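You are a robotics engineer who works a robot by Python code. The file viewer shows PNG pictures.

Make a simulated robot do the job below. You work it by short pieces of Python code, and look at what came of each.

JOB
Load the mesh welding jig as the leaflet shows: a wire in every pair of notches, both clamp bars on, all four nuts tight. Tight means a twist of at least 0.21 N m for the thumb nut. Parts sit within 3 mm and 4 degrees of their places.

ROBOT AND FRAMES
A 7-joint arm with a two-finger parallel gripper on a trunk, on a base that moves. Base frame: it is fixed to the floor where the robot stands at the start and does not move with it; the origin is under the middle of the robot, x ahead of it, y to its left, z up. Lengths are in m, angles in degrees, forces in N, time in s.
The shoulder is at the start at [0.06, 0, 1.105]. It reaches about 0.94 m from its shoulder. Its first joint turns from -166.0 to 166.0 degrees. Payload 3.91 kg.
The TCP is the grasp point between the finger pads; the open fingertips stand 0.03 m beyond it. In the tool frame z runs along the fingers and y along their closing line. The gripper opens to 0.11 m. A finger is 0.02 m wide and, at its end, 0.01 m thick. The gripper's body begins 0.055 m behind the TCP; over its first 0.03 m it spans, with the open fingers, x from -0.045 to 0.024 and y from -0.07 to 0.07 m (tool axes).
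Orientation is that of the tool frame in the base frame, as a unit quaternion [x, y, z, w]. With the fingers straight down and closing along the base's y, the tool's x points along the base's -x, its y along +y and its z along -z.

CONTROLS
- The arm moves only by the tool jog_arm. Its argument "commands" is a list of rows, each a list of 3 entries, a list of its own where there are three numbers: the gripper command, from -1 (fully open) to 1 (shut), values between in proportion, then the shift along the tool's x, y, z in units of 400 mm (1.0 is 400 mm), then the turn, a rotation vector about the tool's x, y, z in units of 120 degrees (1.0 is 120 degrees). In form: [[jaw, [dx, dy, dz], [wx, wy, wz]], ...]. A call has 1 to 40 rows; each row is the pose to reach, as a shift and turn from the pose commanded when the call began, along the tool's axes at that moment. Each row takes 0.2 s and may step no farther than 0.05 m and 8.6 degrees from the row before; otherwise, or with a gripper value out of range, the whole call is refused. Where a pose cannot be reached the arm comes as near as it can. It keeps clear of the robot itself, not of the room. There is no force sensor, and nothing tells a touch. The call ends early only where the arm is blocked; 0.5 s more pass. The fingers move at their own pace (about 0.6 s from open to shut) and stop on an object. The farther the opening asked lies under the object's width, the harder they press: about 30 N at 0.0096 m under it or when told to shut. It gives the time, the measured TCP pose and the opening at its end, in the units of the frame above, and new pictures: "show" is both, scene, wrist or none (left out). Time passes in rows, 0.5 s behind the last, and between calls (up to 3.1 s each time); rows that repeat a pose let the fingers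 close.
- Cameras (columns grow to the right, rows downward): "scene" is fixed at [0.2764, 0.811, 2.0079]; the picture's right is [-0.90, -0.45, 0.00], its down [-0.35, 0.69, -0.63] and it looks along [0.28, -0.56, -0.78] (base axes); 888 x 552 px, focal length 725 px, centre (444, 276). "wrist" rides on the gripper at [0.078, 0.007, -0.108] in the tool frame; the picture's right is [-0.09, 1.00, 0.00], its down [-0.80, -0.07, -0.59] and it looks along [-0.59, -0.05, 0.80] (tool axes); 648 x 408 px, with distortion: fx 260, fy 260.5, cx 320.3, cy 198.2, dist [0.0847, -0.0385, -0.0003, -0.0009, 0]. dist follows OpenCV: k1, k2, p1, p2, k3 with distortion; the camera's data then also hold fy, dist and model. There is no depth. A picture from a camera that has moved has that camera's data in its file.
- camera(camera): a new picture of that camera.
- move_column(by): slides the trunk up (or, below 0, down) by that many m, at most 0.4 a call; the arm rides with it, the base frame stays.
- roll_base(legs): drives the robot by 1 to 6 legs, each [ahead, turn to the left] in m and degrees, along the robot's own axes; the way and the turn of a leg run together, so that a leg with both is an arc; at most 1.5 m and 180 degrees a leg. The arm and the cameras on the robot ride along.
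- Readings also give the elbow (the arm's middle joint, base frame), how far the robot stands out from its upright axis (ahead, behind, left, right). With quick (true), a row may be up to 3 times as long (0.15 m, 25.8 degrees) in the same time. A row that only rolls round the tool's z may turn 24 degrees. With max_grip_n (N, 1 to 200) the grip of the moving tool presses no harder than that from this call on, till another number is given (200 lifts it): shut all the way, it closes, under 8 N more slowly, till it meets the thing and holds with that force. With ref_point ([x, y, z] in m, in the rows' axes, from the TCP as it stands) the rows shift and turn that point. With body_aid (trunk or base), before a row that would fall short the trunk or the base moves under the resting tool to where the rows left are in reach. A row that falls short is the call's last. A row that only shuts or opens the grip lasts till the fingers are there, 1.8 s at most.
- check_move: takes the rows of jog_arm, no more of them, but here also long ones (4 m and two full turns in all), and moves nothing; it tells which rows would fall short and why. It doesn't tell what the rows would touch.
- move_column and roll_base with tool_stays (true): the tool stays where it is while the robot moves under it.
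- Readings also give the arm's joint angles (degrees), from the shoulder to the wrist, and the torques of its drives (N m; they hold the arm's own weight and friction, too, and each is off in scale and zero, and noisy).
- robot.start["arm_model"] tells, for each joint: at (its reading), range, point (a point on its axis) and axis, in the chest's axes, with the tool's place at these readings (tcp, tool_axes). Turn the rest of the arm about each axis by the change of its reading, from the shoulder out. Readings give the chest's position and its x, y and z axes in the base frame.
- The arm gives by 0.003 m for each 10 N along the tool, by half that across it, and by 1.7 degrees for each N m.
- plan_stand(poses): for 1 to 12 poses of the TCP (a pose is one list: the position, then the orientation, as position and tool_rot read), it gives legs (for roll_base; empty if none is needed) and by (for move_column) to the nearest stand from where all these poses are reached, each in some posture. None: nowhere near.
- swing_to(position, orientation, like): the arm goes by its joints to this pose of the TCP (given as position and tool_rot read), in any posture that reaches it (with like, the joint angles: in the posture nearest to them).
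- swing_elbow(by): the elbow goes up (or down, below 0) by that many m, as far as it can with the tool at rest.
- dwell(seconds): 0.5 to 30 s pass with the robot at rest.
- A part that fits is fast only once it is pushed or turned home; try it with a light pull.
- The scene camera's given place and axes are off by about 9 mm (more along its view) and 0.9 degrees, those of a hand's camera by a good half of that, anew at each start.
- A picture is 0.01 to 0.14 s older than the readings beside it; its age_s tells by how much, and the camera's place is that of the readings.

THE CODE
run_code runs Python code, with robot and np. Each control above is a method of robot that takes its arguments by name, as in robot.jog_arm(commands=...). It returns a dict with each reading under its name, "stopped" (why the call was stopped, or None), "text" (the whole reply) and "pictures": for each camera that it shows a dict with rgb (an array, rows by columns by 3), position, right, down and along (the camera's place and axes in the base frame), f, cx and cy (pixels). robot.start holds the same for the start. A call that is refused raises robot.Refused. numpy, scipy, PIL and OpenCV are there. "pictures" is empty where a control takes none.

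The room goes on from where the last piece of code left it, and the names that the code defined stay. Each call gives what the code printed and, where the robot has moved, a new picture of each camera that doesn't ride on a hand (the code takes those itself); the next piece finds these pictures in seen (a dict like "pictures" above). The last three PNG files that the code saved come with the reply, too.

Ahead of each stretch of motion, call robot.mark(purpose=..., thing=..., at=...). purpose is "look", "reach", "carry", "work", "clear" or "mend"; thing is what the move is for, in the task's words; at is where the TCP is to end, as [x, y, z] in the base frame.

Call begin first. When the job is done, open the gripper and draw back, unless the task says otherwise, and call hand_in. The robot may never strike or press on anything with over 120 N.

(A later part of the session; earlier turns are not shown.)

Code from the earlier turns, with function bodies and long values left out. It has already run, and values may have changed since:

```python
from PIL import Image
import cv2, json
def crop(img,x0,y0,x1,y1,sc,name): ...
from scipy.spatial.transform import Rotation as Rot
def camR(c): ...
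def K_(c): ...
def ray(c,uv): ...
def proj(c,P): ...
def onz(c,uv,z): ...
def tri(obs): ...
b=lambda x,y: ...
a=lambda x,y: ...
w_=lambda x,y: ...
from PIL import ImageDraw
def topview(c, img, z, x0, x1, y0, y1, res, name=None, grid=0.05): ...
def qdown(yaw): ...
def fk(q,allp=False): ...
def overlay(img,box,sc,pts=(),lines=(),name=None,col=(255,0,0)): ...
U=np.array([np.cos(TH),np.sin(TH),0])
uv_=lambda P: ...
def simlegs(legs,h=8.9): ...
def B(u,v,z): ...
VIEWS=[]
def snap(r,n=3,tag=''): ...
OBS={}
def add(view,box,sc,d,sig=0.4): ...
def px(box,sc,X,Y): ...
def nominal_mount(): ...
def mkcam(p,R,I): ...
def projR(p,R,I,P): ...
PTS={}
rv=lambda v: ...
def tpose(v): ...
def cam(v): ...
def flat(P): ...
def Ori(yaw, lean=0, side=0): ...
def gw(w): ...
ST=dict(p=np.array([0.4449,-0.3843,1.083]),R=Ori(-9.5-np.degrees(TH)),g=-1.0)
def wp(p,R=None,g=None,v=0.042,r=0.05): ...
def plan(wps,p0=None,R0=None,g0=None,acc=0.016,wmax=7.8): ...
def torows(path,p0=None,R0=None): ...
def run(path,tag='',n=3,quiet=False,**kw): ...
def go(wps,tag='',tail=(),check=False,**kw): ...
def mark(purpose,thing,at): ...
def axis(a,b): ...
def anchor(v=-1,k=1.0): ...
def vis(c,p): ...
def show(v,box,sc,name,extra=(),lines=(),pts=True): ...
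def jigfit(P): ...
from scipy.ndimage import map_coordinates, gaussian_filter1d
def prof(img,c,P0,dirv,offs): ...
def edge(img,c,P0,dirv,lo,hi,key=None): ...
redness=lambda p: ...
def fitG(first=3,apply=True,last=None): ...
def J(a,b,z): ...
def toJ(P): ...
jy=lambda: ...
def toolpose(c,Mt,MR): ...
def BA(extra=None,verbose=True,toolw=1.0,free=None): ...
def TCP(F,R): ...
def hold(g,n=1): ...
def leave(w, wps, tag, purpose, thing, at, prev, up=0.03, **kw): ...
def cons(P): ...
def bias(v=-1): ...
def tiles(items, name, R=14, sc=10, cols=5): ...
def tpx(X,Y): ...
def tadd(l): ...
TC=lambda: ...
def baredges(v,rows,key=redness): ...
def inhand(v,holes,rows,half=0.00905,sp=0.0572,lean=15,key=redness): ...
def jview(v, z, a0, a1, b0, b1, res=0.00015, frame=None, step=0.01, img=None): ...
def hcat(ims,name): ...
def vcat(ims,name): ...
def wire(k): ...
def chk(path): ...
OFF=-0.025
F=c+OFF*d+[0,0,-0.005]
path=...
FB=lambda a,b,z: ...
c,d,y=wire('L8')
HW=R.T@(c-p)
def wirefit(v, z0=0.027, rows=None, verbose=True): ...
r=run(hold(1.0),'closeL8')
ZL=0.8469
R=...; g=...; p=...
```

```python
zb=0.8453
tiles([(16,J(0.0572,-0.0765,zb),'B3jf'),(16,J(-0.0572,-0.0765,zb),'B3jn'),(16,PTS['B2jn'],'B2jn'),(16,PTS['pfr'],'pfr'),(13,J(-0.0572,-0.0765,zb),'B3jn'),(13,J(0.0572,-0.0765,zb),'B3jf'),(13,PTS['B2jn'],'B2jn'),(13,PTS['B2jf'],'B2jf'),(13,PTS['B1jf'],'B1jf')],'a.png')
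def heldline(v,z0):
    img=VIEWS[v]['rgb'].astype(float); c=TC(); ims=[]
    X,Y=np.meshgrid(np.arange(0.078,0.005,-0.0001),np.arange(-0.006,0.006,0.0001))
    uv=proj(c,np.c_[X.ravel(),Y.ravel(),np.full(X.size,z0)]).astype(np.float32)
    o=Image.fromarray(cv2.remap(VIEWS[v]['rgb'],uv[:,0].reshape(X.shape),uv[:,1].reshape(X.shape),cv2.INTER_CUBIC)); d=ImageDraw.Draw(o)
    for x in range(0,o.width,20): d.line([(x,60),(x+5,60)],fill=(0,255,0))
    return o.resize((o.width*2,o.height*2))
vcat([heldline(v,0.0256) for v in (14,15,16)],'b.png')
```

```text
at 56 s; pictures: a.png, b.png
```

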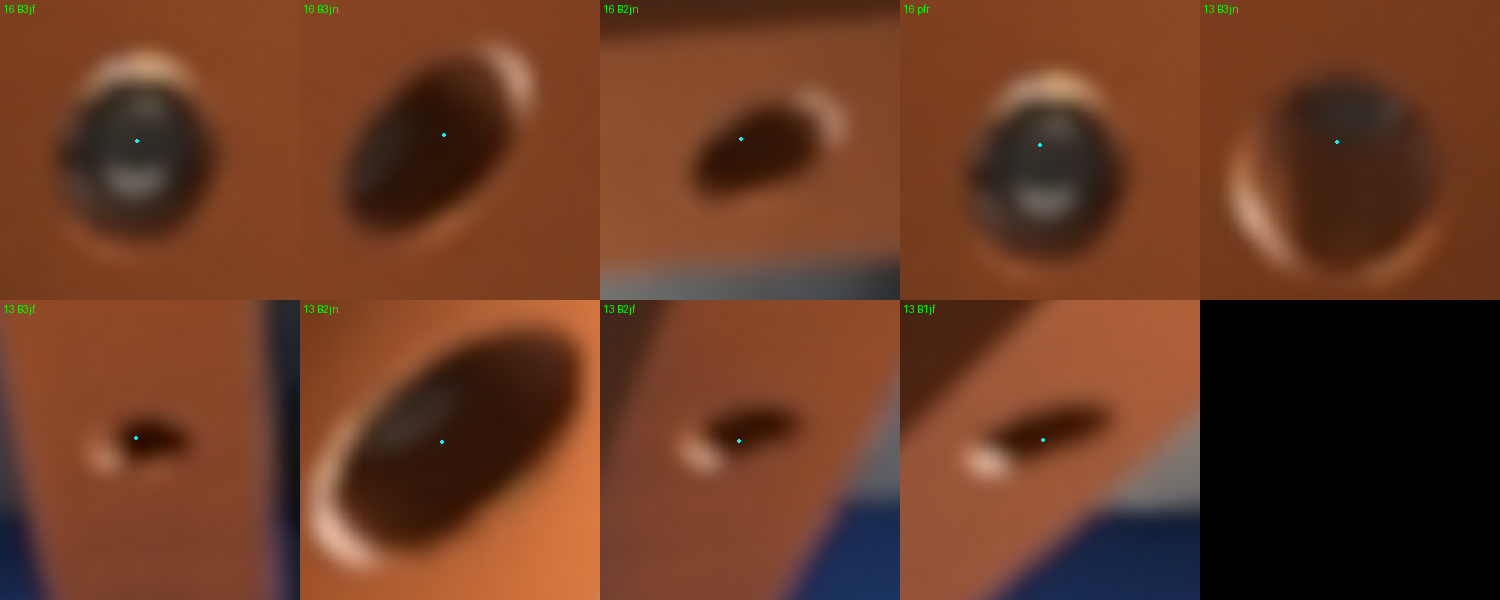

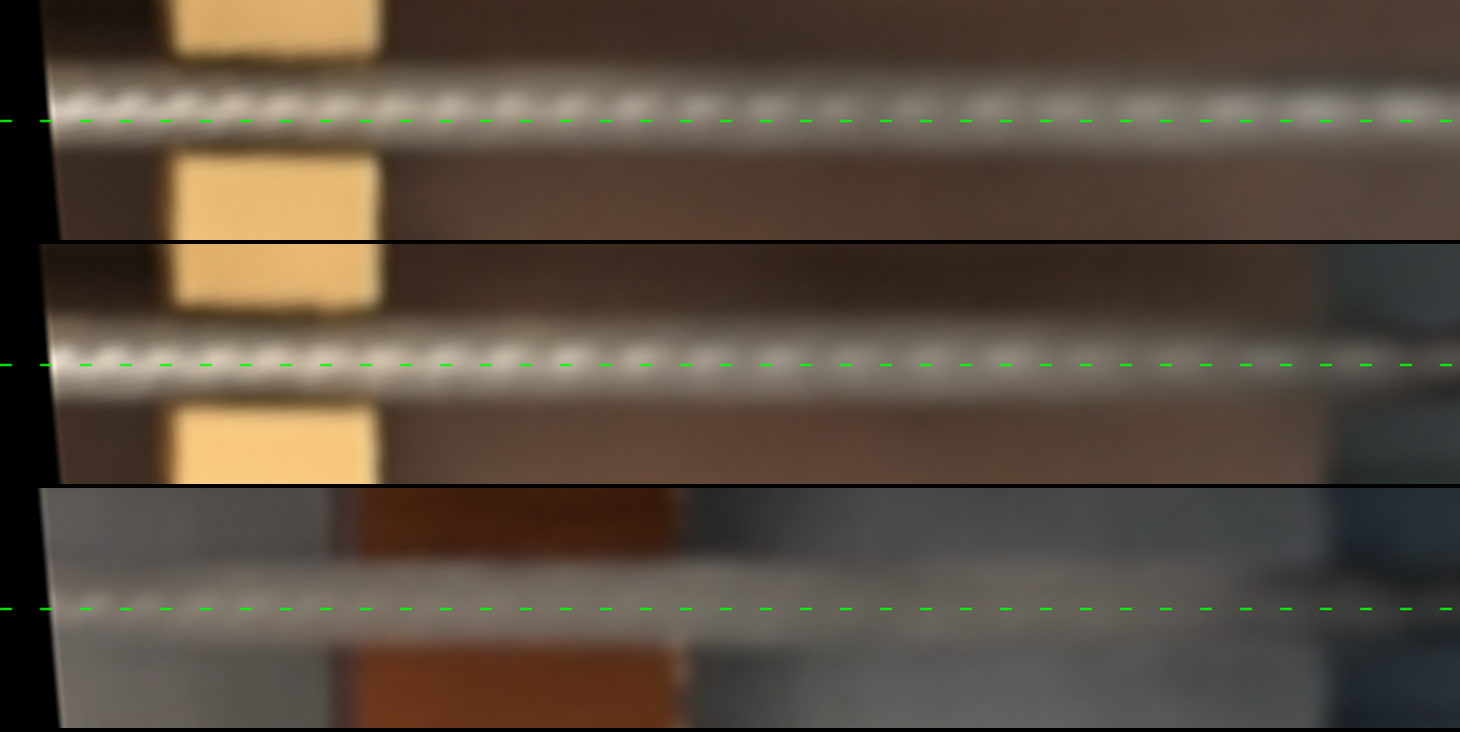

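```python
tadd([(136,150,0.4),(436,143,0.4),(765,145,0.4),(1046,162,0.6),(1337,178,0.4),(139,446,0.4),(445,449,0.4),(741,437,0.4),(1039,439,0.4)])
def cons2(P):
    o=cons(P); z=np.array([P[k][2] for k in P if k[0]=='B' and k[2]=='j']); return o+list((z-z.mean())/0.0002)
import time; t0=time.time(); names=BA(cons2); print(time.time()-t0)
ZBAR=np.mean([PTS[k][2] for k in PTS if k[0]=='B' and k[2]=='j']); ZL=ZBAR+0.002; print(ZBAR)
def held_err(v,HW,a,b,yaw):
    p,R=tpose(v); c=toJ(p+R@(HW*[1,0,1])); d=uv_(-R[:,0]); ey=np.degrees(np.arctan2(d[1],d[0]))-jy()-yaw
    return c,ey
c,ey=held_err(16,HW,0.0764,0,90); print(c,ey)
def Jd(a,b,z): return J(a,b,z)-J(0,0,0)
t=ST['p']+Jd(0.0764-c[0],-c[1],ZL-c[2]); R=Rot.from_euler('z',-ey*0.7,degrees=True).as_matrix()@ST['R']
r=go([wp(t+[0,0,0.011],R,v=0.005,r=0.001),wp(t,v=0.006)],'seatL1')
show(len(VIEWS)-1,(0,0,648,290),2.4,'b.png',pts=False)
def scene(n=4): return np.mean([robot.camera(camera='scene')['pictures']['scene']['rgb'].astype(float) for i in range(n)],0).round().astype(np.uint8)
overlay(scene(),(280,295,440,440),8,pts=[proj(cam('S'),J(0.0764,s*0.1495,ZL)) for s in (-1,1)],name='a.png')
```

```text
cost 38.04088505001036 n 522 255
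mount [ 0.051  -4.0795  7.173  -7.1412 -4.8191  1.633 ] [0.2378 0.2721 0.4177 1.3898 1.0827 0.875 ] -> [ 0.0761  0.0067 -0.1003]
scene [ 6.8712 -4.0883 -6.2054 10.611   4.5503 -6.1996]
0 rms 0.32 [] [-0.3 -0.4  0.3 -1.  -0.2  1.3]
1 rms 0.37 [('S6f', [0.1, -1.1])] [ 0.2  0.5 -0.1  0.2  0.3 -0.1]
2 rms 0.17 [] [ 0.5  0.4 -0.3 -0.2 -0.3  0.3]
3 rms 0.25 [] [-0.1 -0.2  0.1  0.1  0.2  0.6]
4 rms 0.27 [] [-0.3  0.3 -0.2  0.1  0.  -0.1]
5 rms 0.08 [] [ 0.4  0.1 -0.1 -0.  -0.1 -0.2]
6 rms 0.20 [] [ 0.3 -0.4  0.1  0.1 -0.  -0.2]
7 rms 0.08 [] [-0.  -0.2  0.2  0.1 -0.1 -0.4]
8 rms 0.07 [] [-0.2  0.2 -0.2 -0.1  0.   0.2]
9 rms 0.17 [] [ 0.5 -0.  -0.1  0.1 -0.8 -0. ]
10 rms 0.17 [] [-0.3 -0.2 -0.1 -0.2  0.6 -0.7]
12 rms 0.41 [('Pfr', [-1.5, 0.4])] [-0.5  0.2  0.1  0.7  0.2 -0.6]
13 rms 0.10 [] [-0.3  0.1  0.2 -0.1 -0.1  0.3]
14 rms 0.12 [] [ 0.1 -0.1  0.1 -0.   0.  -0. ]
16 rms 0.19 [] [ 0.1 -0.2 -0.1  0.1  0.1  0.3]
S rms 0.23 [] 
tool [[0.2, -0.0], [0.2, 0.5], [-0.1, -0.2], [-0.4, 0.1], [0.9, 0.1], [0.9, 0.1], [-0.9, -0.3], [-0.4, 0.5]]
jig [ 0.6048  0.3314  0.0571  0.0763  0.0569  0.171   0.1218  0.1897 -0.    ] -0.3080322712489334 z pin/stud/plate 0.8407468049574752 0.8783894301001994 0.8296129764362844 wire 0.8297485138281108 bar 0.8424178261097999
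6.321399211883545
0.8458111102202884
[ 0.078  -0.0015  0.8607] 0.09590126042873237
v17 seatL1 rows 3 t 56.4 at [0.6808 0.3077 0.8753] err mm [1.3 0.6 2.7] fk [ 1.  -0.2  2.3] deg [-0.01 -0.04  0.11] grip 0.0026 
    q [-23.7, 51.7, 23.6, 91.2, -27.5, 43.0, -30.7] tq [0.24, -18.79, 1.71, -5.27, -0.2, -0.12, -0.22] chest z 1.1047
at 56 s; pictures: scene, b.png, a.png
```

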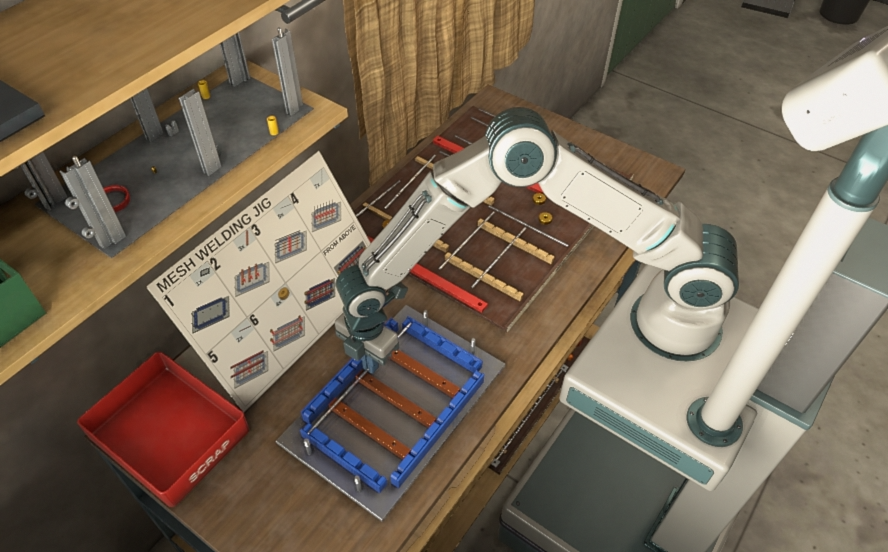

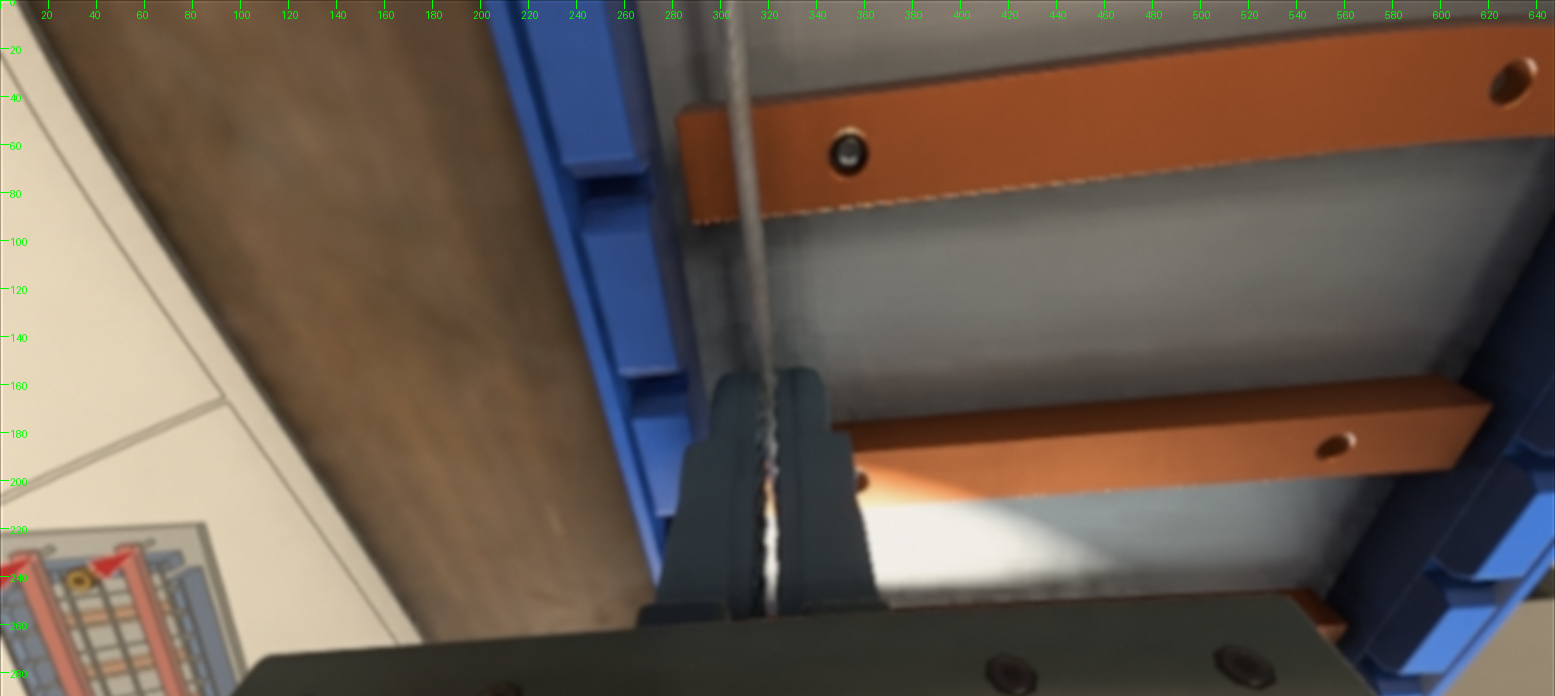

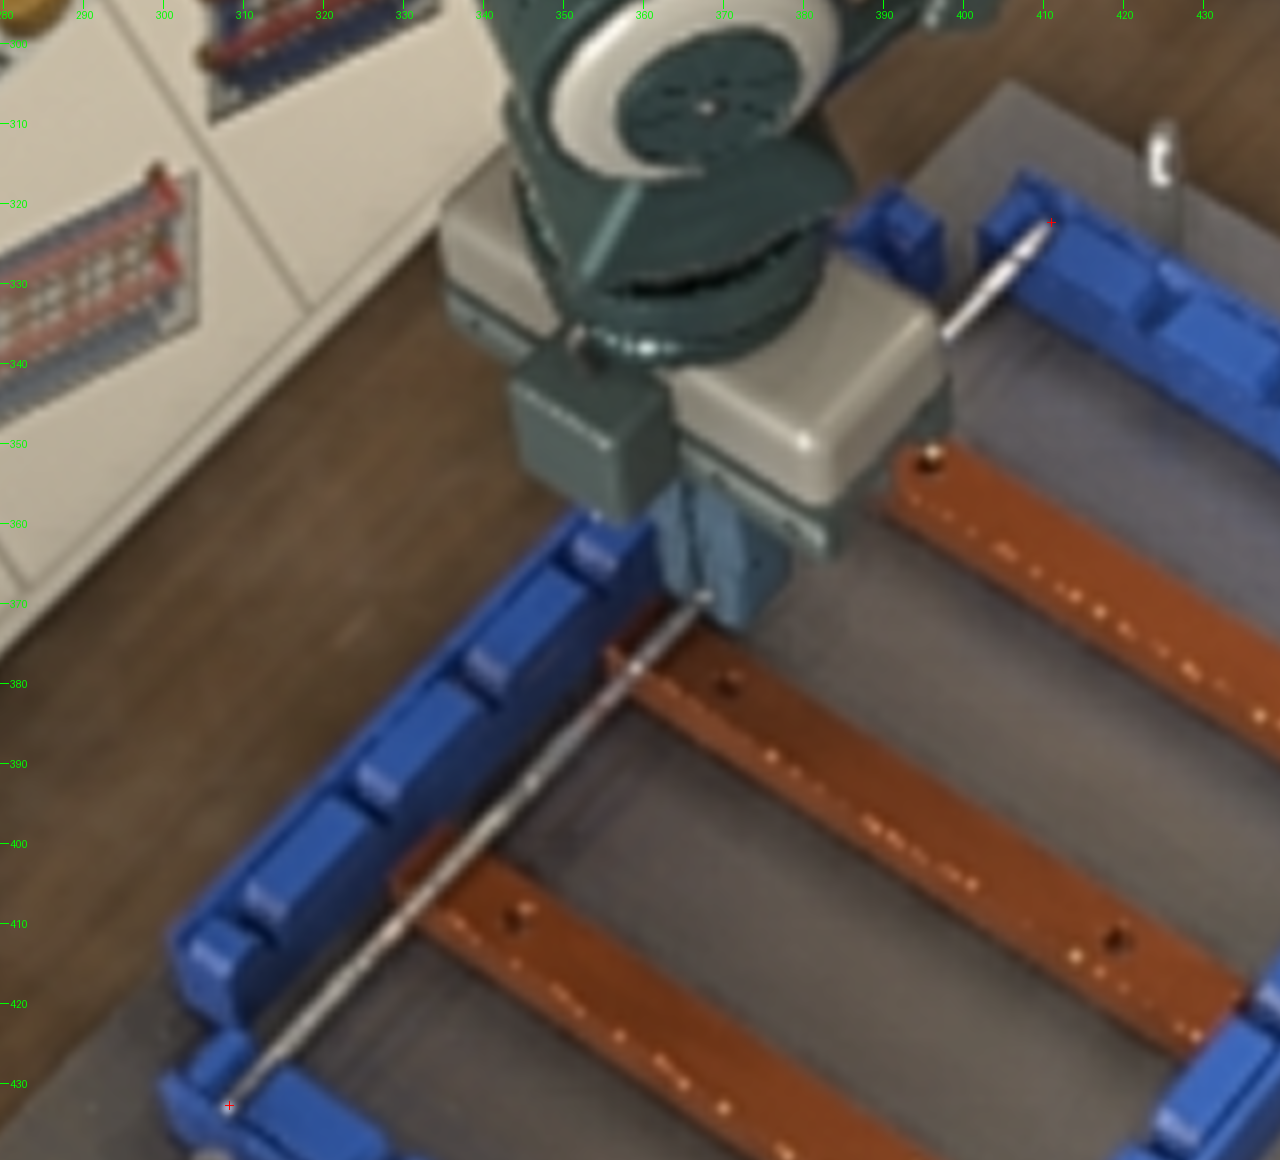

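```python
VIEWS[17]['contact']=True
mark('clear','long wire',ST['p'])
r=run(hold(gw(0.009)),'openL1')
S1=scene()
overlay(S1,(280,295,440,440),8,pts=[proj(cam('S'),J(0.0764,s*0.1495,ZL)) for s in (-1,1)],name='a.png')
show(len(VIEWS)-1,(0,0,648,290),2.4,'b.png',pts=False)
```

```text
v18 openL1 rows 1 t 57.0 at [0.6809 0.3075 0.8734] err mm [1.4 0.4 0.7] fk [ 1.6 -0.6  0.7] deg [-0.06  0.04  0.09] grip 0.009 
    q [-23.7, 51.8, 23.5, 91.2, -27.5, 42.9, -30.7] tq [0.93, -20.16, 1.85, -5.68, -0.17, 0.11, -0.14] chest z 1.1046
at 57 s; pictures: scene, a.png, b.png
```

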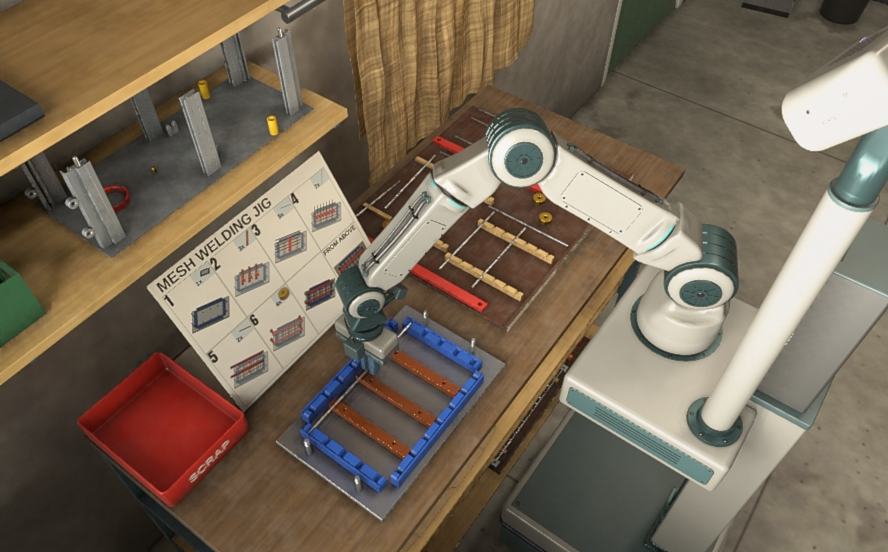

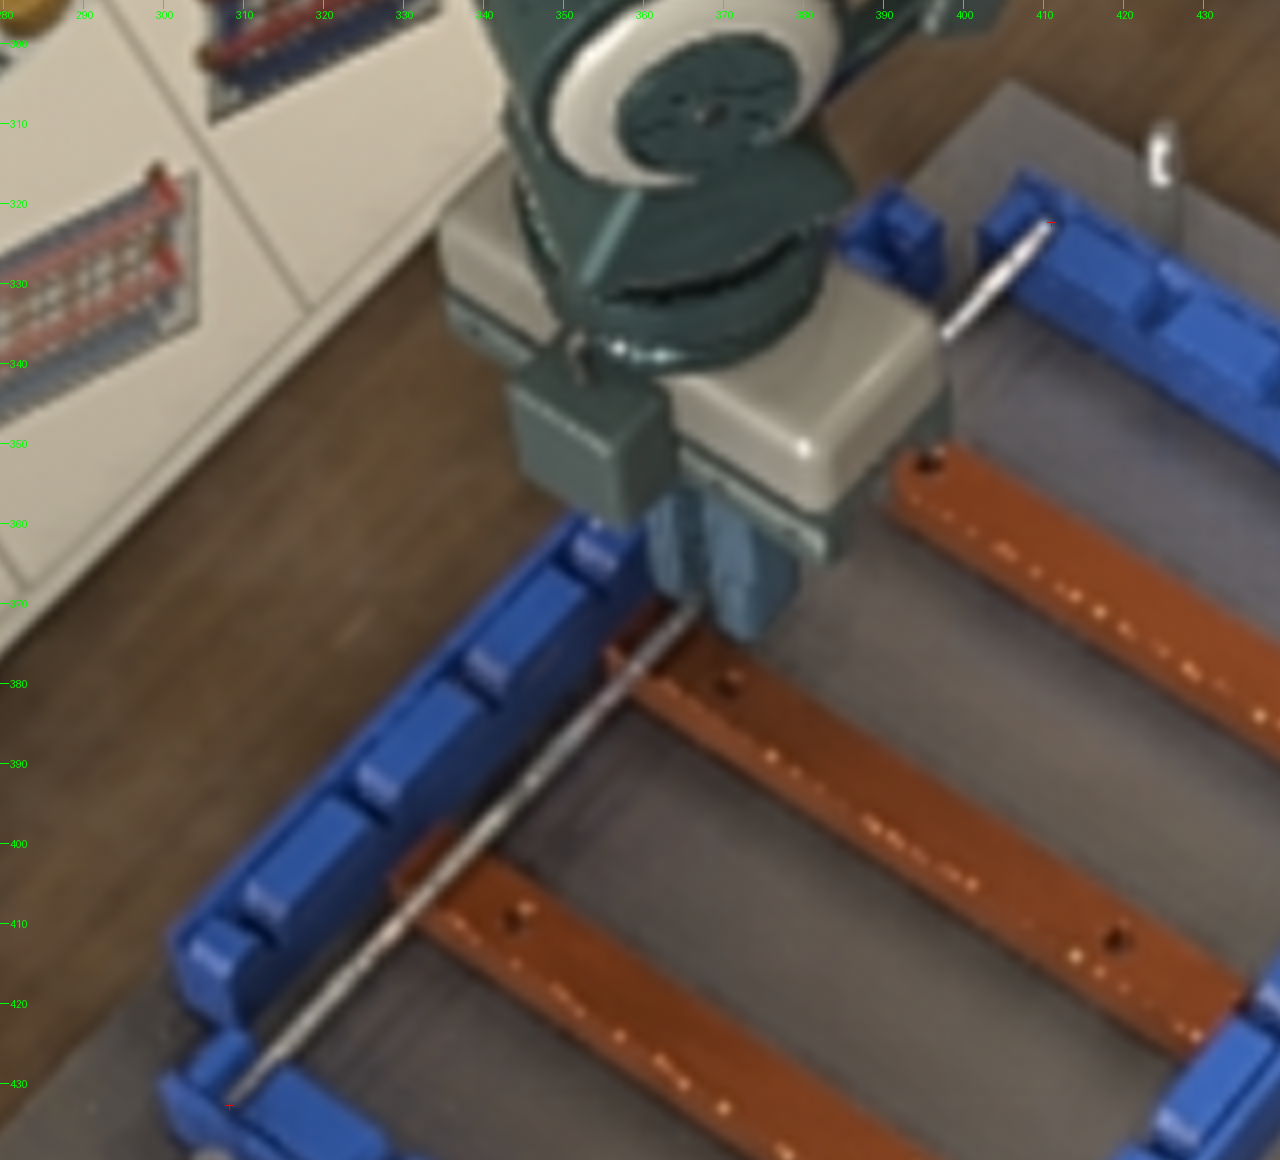

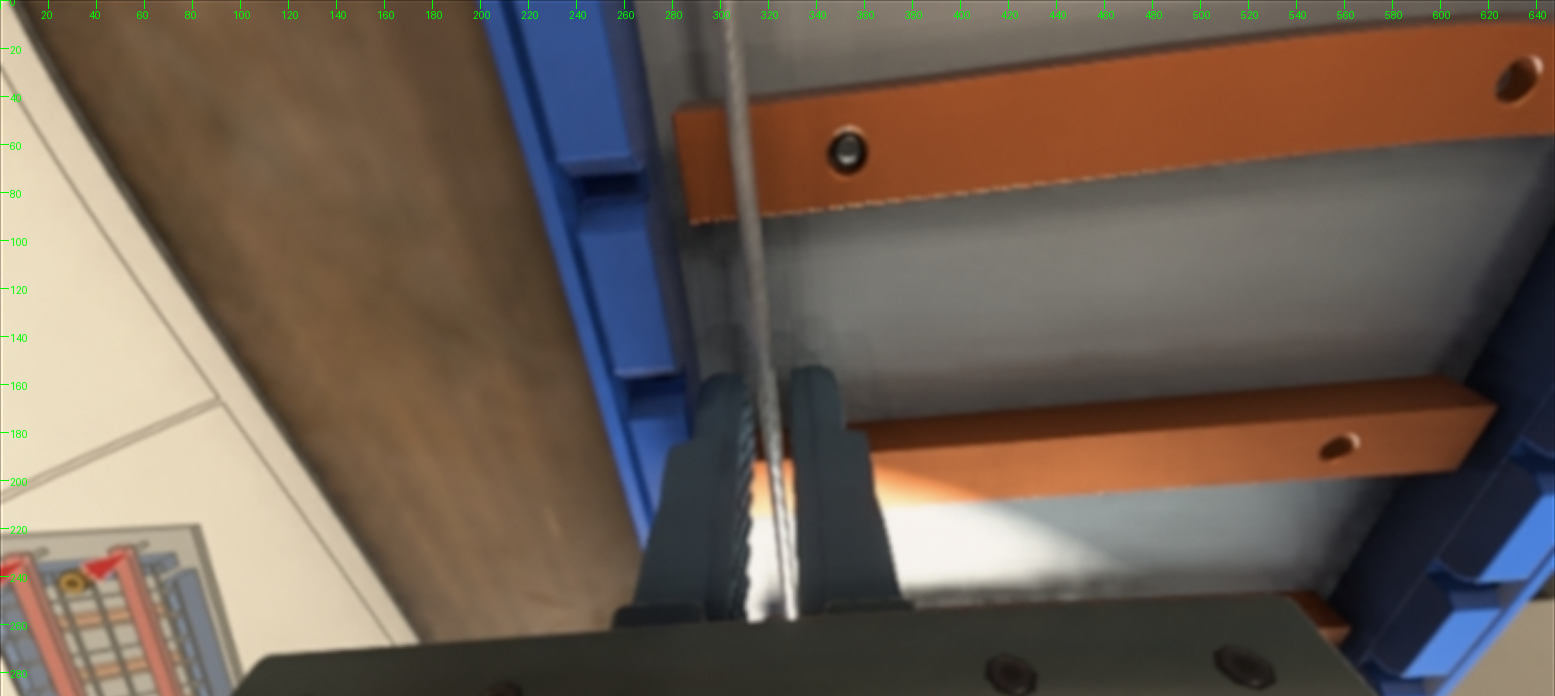

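```python
def pick(k,off,depth,prev_w,thing,bias_=B(0,0,0),openw=0.016,via=(),close=True,zabs=None,lean=0,side=0,first=False):
    c,d,y=wire(k); R=Ori(y,lean,side); F=c+off*d+[0,0,-depth]
    if zabs is not None: F[2]=zabs
    g=TCP(F,R)-bias_; p=ST['p']
    pre=[] if abs(ST['g']-gw(prev_w))<1e-6 else hold(gw(prev_w))
    path=pre+plan([wp(p+[0,0,0.085],r=0.055)]+list(via)+[wp(g+[0,0,0.10],R,g=gw(openw),r=0.07),wp(g+[0,0,0.022],r=0.01),wp(g,v=0.011)],g0=gw(prev_w))
    if not chk(path): return None
    mark('reach',thing,g); r=run(path,'at'+k); v=len(VIEWS)-1
    p,R=tpose(v); HW=R.T@(c-p); print('wire in tool',HW,R.T@d)
    return HW
def carry(HW,a,b,yaw,z,thing,bias_,via=(),h=0.013,tag='above',lean=0,side=0):
    g=ST['p'].copy(); R2=Ori(yaw+jy(),lean,side); t=J(a,b,z)-R2@HW-bias_
    mark('carry',thing,t)
    return go([wp(g+[0,0,0.09],r=0.06)]+list(via)+[wp(t+[0,0,0.10],R2,r=0.06),wp(t+[0,0,h+0.017],r=0.01),wp(t+[0,0,h],v=0.012)],tag,check=True)
def seat(HW,a,b,yaw,z,gain=0.8,tag='seat',tail=()):
    v=len(VIEWS)-1; p,R=tpose(v); c=toJ(p+R@HW); d=uv_(-R[:,0]); ey=np.degrees(np.arctan2(d[1],d[0]))-jy()-yaw
    print('held at',c,'yaw err',round(ey,2))
    t=ST['p']+Jd(gain*(a-c[0]),gain*(b-c[1]),z-c[2]); R=Rot.from_euler('z',-ey*0.5,degrees=True).as_matrix()@ST['R']
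    r=go([wp(t+[0,0,(c[2]-z)-0.002],R,v=0.005,r=0.001),wp(t,v=0.006)],tag,tail=tail); VIEWS[-1]['contact']=True
    p,R=tpose(len(VIEWS)-1); print('now at',toJ(p+R@HW))
    return r
HW=pick('L7',-0.025,0.0055,0.009,'second long wire',B(-0.0005,-0.0004,0.0005),openw=0.014)
show(len(VIEWS)-1,(0,0,648,290),2.4,'a.png')
if HW is not None and abs(HW[1])<0.003:
    r=run(hold(1.0,2),'close')
    if r['grip_width']>0.001:
        HW[1]=0
        carry(HW,0.0382,0,90,ZL,'second long wire',B(0.0013,-0.0003,0.0007))
        p,R=tpose(len(VIEWS)-1); cw=p+R@HW
        overlay(scene(),(290,305,460,455),8,pts=[proj(cam('S'),cw+s*0.1495*R[:,0]) for s in (-1,1)],name='b.png')
```

```text
Traceback (most recent call last):
  File "code43", line 23, in <module>
    HW=pick('L7',-0.025,0.0055,0.009,'second long wire',B(-0.0005,-0.0004,0.0005),openw=0.014)
  File "code43", line 3, in pick
    c,d,y=wire(k); R=Ori(y,lean,side); F=c+off*d+[0,0,-depth]
          ~~~~^^^
  File "code37", line 5, in wire
    A,Bq=PTS[a_],PTS[b_]; d=(Bq-A)/np.linalg.norm(Bq-A); du=uv_(d)
                 ~~~^^^^
KeyError: 'L7l'
at 57 s; pictures: none, as the robot has not moved
```

```python
PTS['L7l']=onz(cam('S'),OBS[('S','L7l')][0],PTS['L7r'][2]); print(uv_(PTS['L7l']),uv_(PTS['L7r']),uv_(PTS['L8l']),uv_(onz(cam('S'),OBS[('S','L8l')][0],PTS['L7r'][2])))
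HW=pick('L7',-0.025,0.0055,0.009,'second long wire',B(-0.0005,-0.0004,0.0005),openw=0.014)
show(len(VIEWS)-1,(0,0,648,290),2.4,'a.png')
if HW is not None and abs(HW[1])<0.003:
    r=run(hold(1.0),'close')
    if r['grip_width']>0.001:
        HW[1]=0
        carry(HW,0.0382,0,90,ZL,'second long wire',B(0.0013,-0.0003,0.0007))
        p,R=tpose(len(VIEWS)-1); cw=p+R@HW
        overlay(scene(),(290,305,460,455),8,pts=[proj(cam('S'),cw+s*0.1495*R[:,0]) for s in (-1,1)],name='b.png')
```

```text
[0.7827 0.0302 0.8423] [ 0.7805 -0.2705  0.8423] [0.7544 0.0304 0.8423] [0.7546 0.031  0.8423]
v19 atL7 rows 20 t 61.3 at [ 0.7822 -0.1459  0.8666] err mm [ 0.3 -1.2  0.3] fk [-0.1 -1.8  0.4] deg [0.07 0.02 0.13] grip 0.014 
    q [25.6, 50.7, 22.7, 95.0, -27.6, 40.0, -79.2] tq [0.32, -20.43, 1.63, -5.47, -0.23, 0.04, -0.08] chest z 1.1048
wire in tool [-0.0258  0.0008  0.0244] [-1.     -0.0022  0.0011]
v20 close rows 1 t 61.9 at [ 0.7823 -0.1459  0.8668] err mm [ 0.4 -1.2  0.4] fk [-0.2 -1.7  0.5] deg [0.12 0.01 0.12] grip 0.0023 
    q [25.6, 50.7, 22.7, 95.0, -27.6, 40.0, -79.2] tq [0.96, -19.72, 1.68, -5.48, -0.15, 0.16, -0.14] chest z 1.1048
v21 above rows 20 t 66.4 at [0.6421 0.3059 0.8859] err mm [0.6 0.1 1.5] fk [ 0.7 -1.4  0.8] deg [ 0.03  0.02 -0.01] grip 0.0023 
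    q [-24.7, 47.4, 24.1, 98.6, -27.8, 40.1, -26.7] tq [0.56, -18.65, 1.38, -5.29, -0.24, 0.06, -0.14] chest z 1.1049
at 66 s; pictures: scene, a.png, b.png
```

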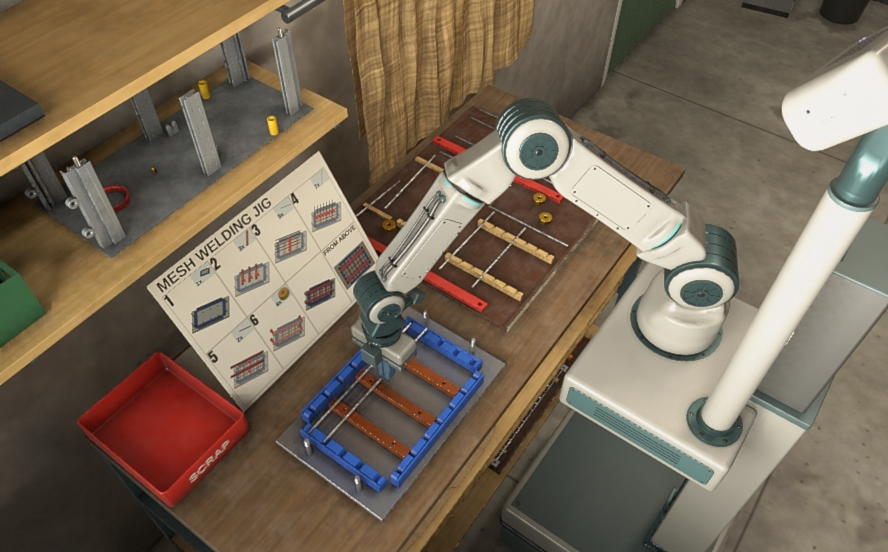

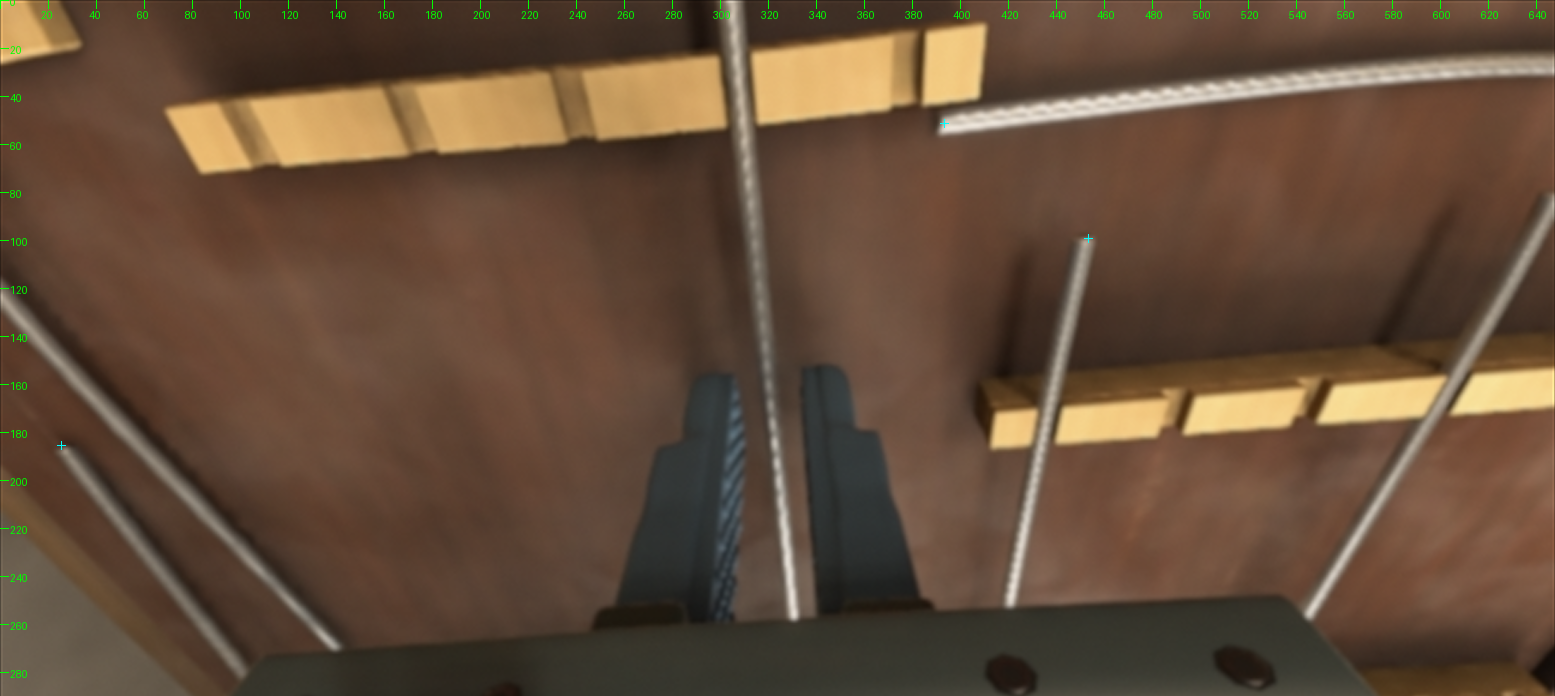

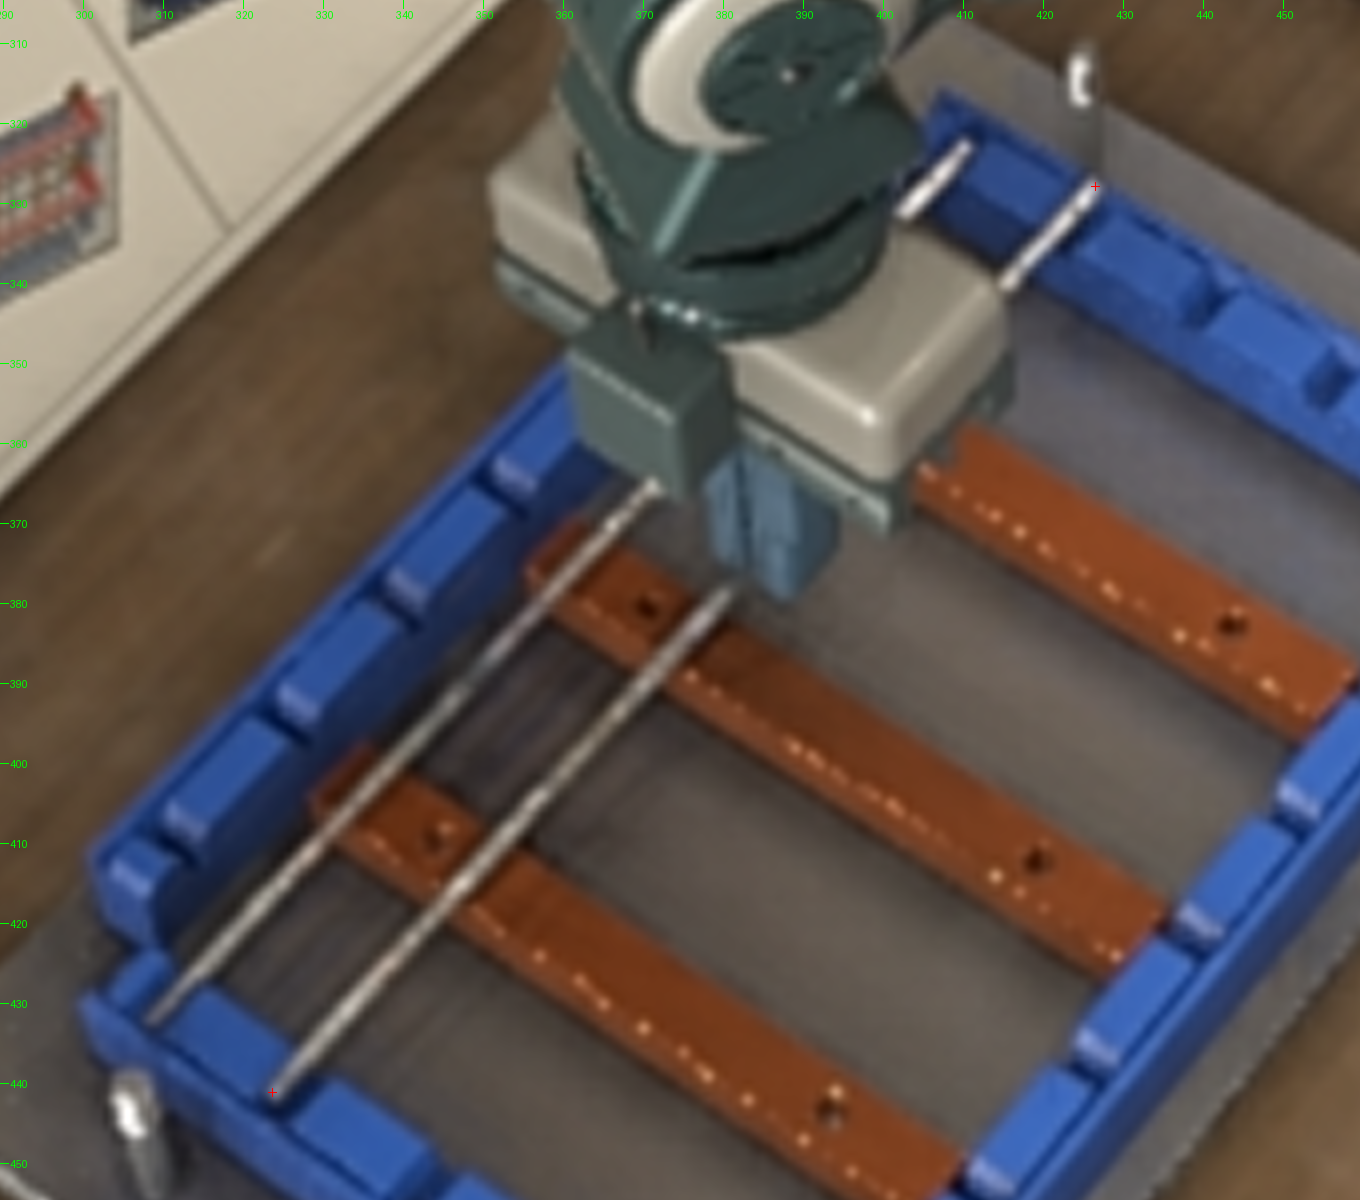

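```python
r=seat(HW,0.0382,0,90,ZL+0.0003,gain=0.6)
overlay(scene(),(290,305,460,455),8,pts=[proj(cam('S'),J(0.0382,s*0.1495,ZL)) for s in (-1,1)],name='a.png')
tiles([(19,PTS[k],k) for k in ('S6f','S9r','S12r')],'b.png')
```

```text
held at [0.0375 0.0005 0.8616] yaw err -0.01
v22 seat rows 3 t 67.2 at [0.6422 0.3053 0.8735] err mm [ 0.2 -0.2  2.5] fk [ 0.1 -0.   2.7] deg [ 0.07 -0.04  0.05] grip 0.0023 
    q [-25.2, 48.6, 23.4, 98.5, -28.4, 38.8, -26.3] tq [0.54, -16.3, -0.16, -4.37, -0.4, 0.25, -0.12] chest z 1.105
now at [ 0.0375 -0.0001  0.8492]
at 67 s; pictures: scene, a.png, b.png
```

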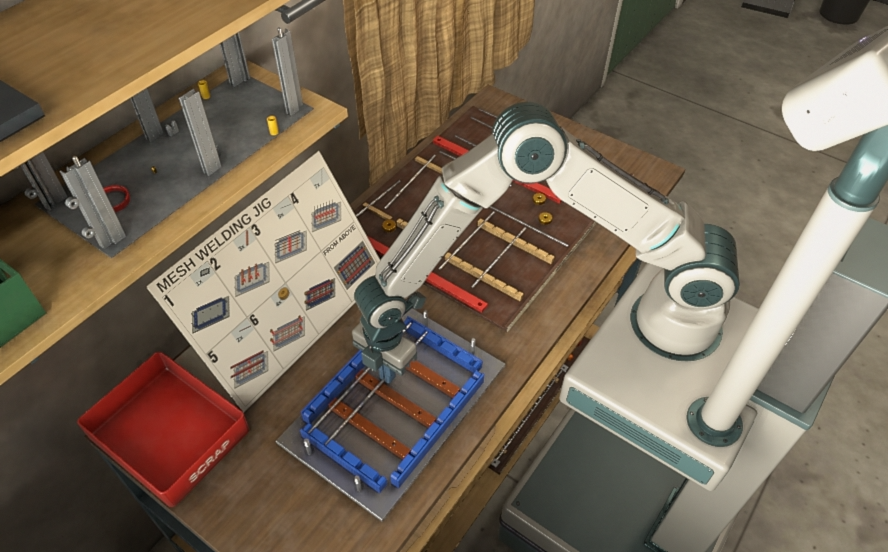

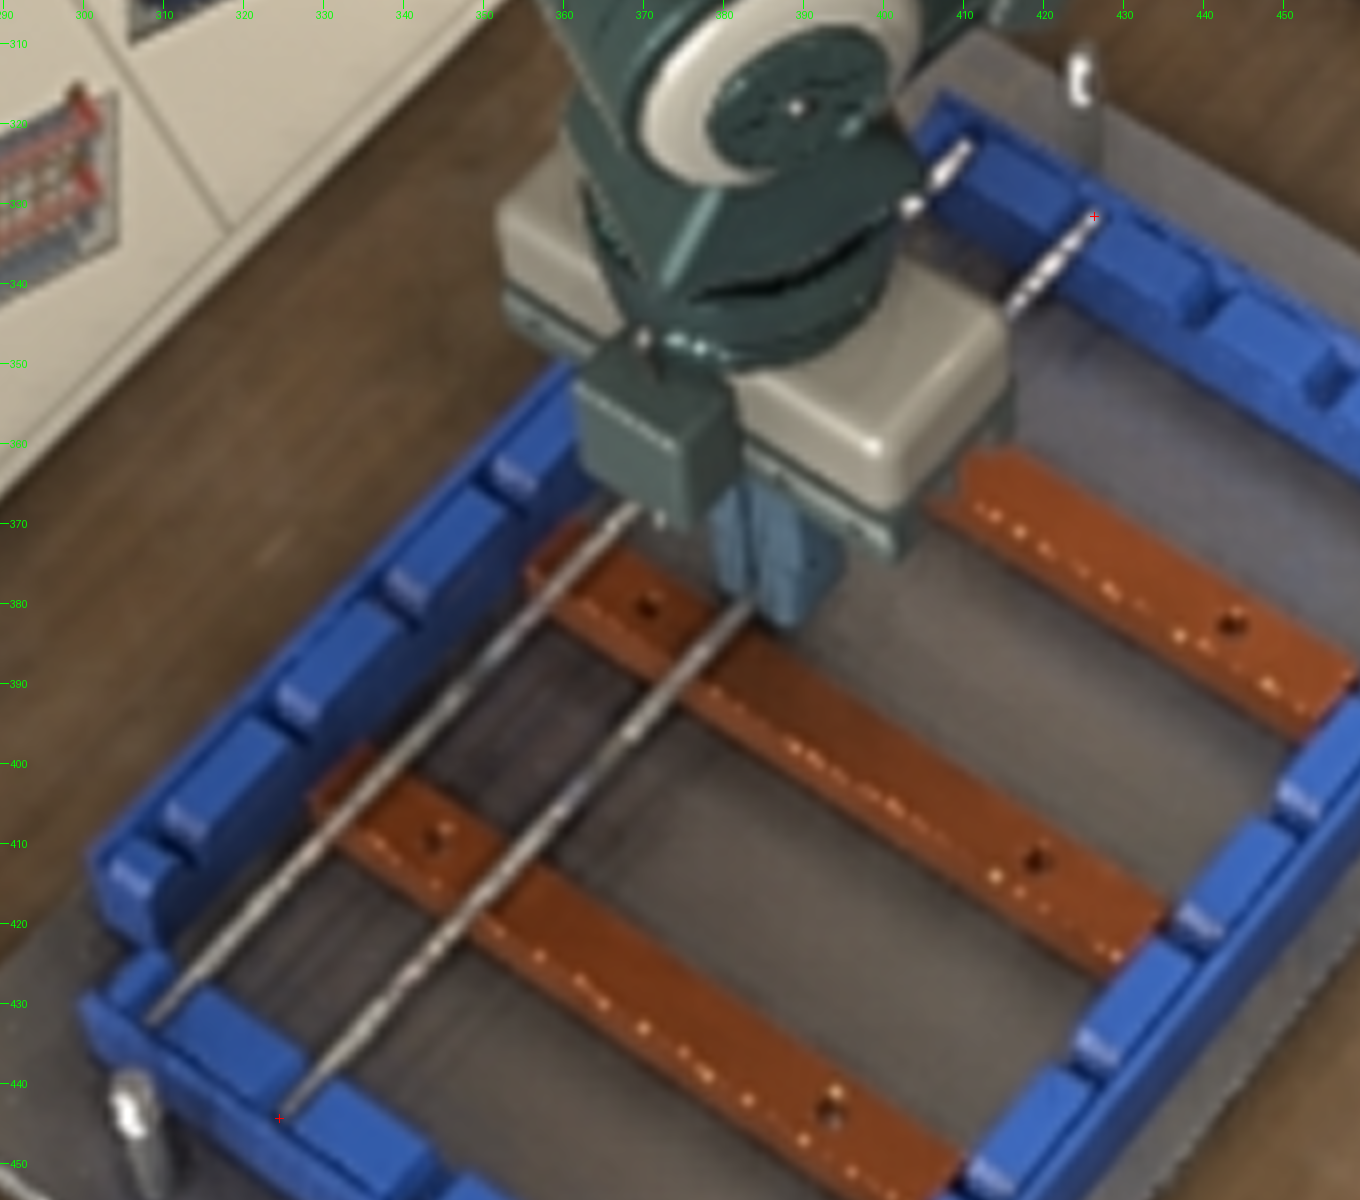

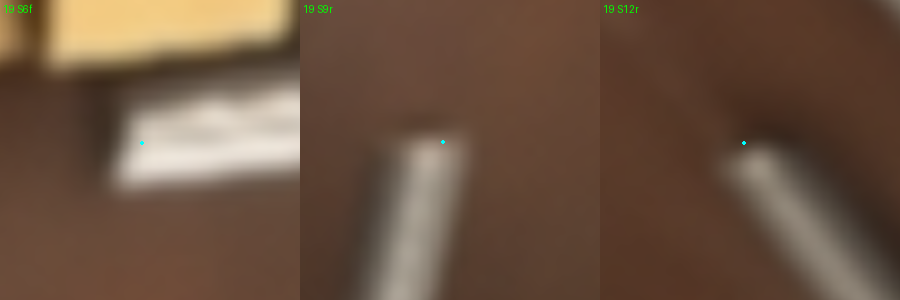

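```python
tadd([(122,143,0.5),(428,135,0.5),(748,152,0.6)])
def height(v,top,bot,zt):
    c=cam(v); T=onz(c,top,zt); r_=ray(c,bot); s=((T-c['position'])@U)/(r_@U); return T,c['position']+s*r_
T,Bo=height(2,px((185,20),6,795,1323),px((185,20),6,795,1262),0.8424); print(uv_(T),uv_(Bo))
T,Bo=height(7,px((410,80),6,1078,108),px((410,80),6,1045,80),0.8375); print(uv_(T),uv_(Bo))
# side face of the third bar in view 8, and of the red bar
for v,vv,zt,sgn,us in ((8,-0.4578+0.009,0.8424,1,(0.81,0.83,0.85)),(8,-0.3153-0.0114,0.837,-1,(0.81,0.84,0.87))):
    for u_ in us:
        P0=B(u_,vv-(u_-0.883)*0.009*(sgn>0),zt)
        print(v,sgn,u_,zt+edge(VIEWS[v]['rgb'],cam(v),P0,np.array([0,0,1.]),-0.021 if sgn>0 else -0.015,-0.007 if sgn>0 else -0.006,redness), edge(VIEWS[v]['rgb'],cam(v),P0,np.array([0,0,1.]),-0.004,0.004))
```

```text
[ 0.7933 -0.4087  0.8424] [ 0.7933 -0.4089  0.8288]
[ 0.8954 -0.2353  0.8375] [ 0.8954 -0.2354  0.8319]
8 1 0.81 0.8265000000000002 -0.00070000000000002
8 1 0.83 0.8267500000000002 -0.000550000000000021
8 1 0.85 0.8267000000000002 -0.00070000000000002
8 -1 0.81 0.82465 -0.00045000000000002156
8 -1 0.84 0.8294499999999999 0.0015499999999999663
8 -1 0.87 0.8283999999999999 0.0010499999999999694
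at 67 s; pictures: none, as the robot has not moved
```

```python
fitG(apply=False,last=6)
HW=pick('L3',-0.038,0,0.012,'third long wire',B(-0.0003,-0.0003,0.0003),openw=0.014,zabs=0.8258,via=[wp(B(0.69,0.0,0.975),r=0.2)])
show(len(VIEWS)-1,(0,0,648,290),2.4,'a.png')
overlay(scene(),(290,305,460,455),8,name='b.png')
```

```text
G [ 0.3425 -0.2502  0.448   0.3919 -0.2619 -0.5917]
   15 closeL8 [-0.6 -0.2  0.5] [ 0.08 -0.07 -0.24]
   16 aboveL1 [ 1.5 -1.4  0.8] [-0.07 -0.06  0.1 ]
   18 openL1 [1.4 0.4 0.7] [-0.06  0.04  0.09]
   19 atL7 [ 0.3 -1.2  0.3] [0.07 0.02 0.13]
   20 close [ 0.4 -1.2  0.4] [0.12 0.01 0.12]
   21 above [0.6 0.1 1.5] [ 0.03  0.02 -0.01]
v23 atL3 rows 30 t 73.7 at [ 0.7642 -0.3566  0.8586] err mm [-1.  -0.5  3.1] fk [-0.6  0.5  3.4] deg [ 0.05 -0.08 -0.2 ] grip 0.0135 
    q [32.2, 55.8, 3.7, 80.0, -4.2, 44.3, -26.4] tq [0.17, -18.16, -1.19, -5.06, -0.14, -0.24, -0.09] chest z 1.105
wire in tool [-0.0387  0.0003  0.0289] [-1.      0.0036  0.0016]
at 74 s; pictures: scene, a.png, b.png
```

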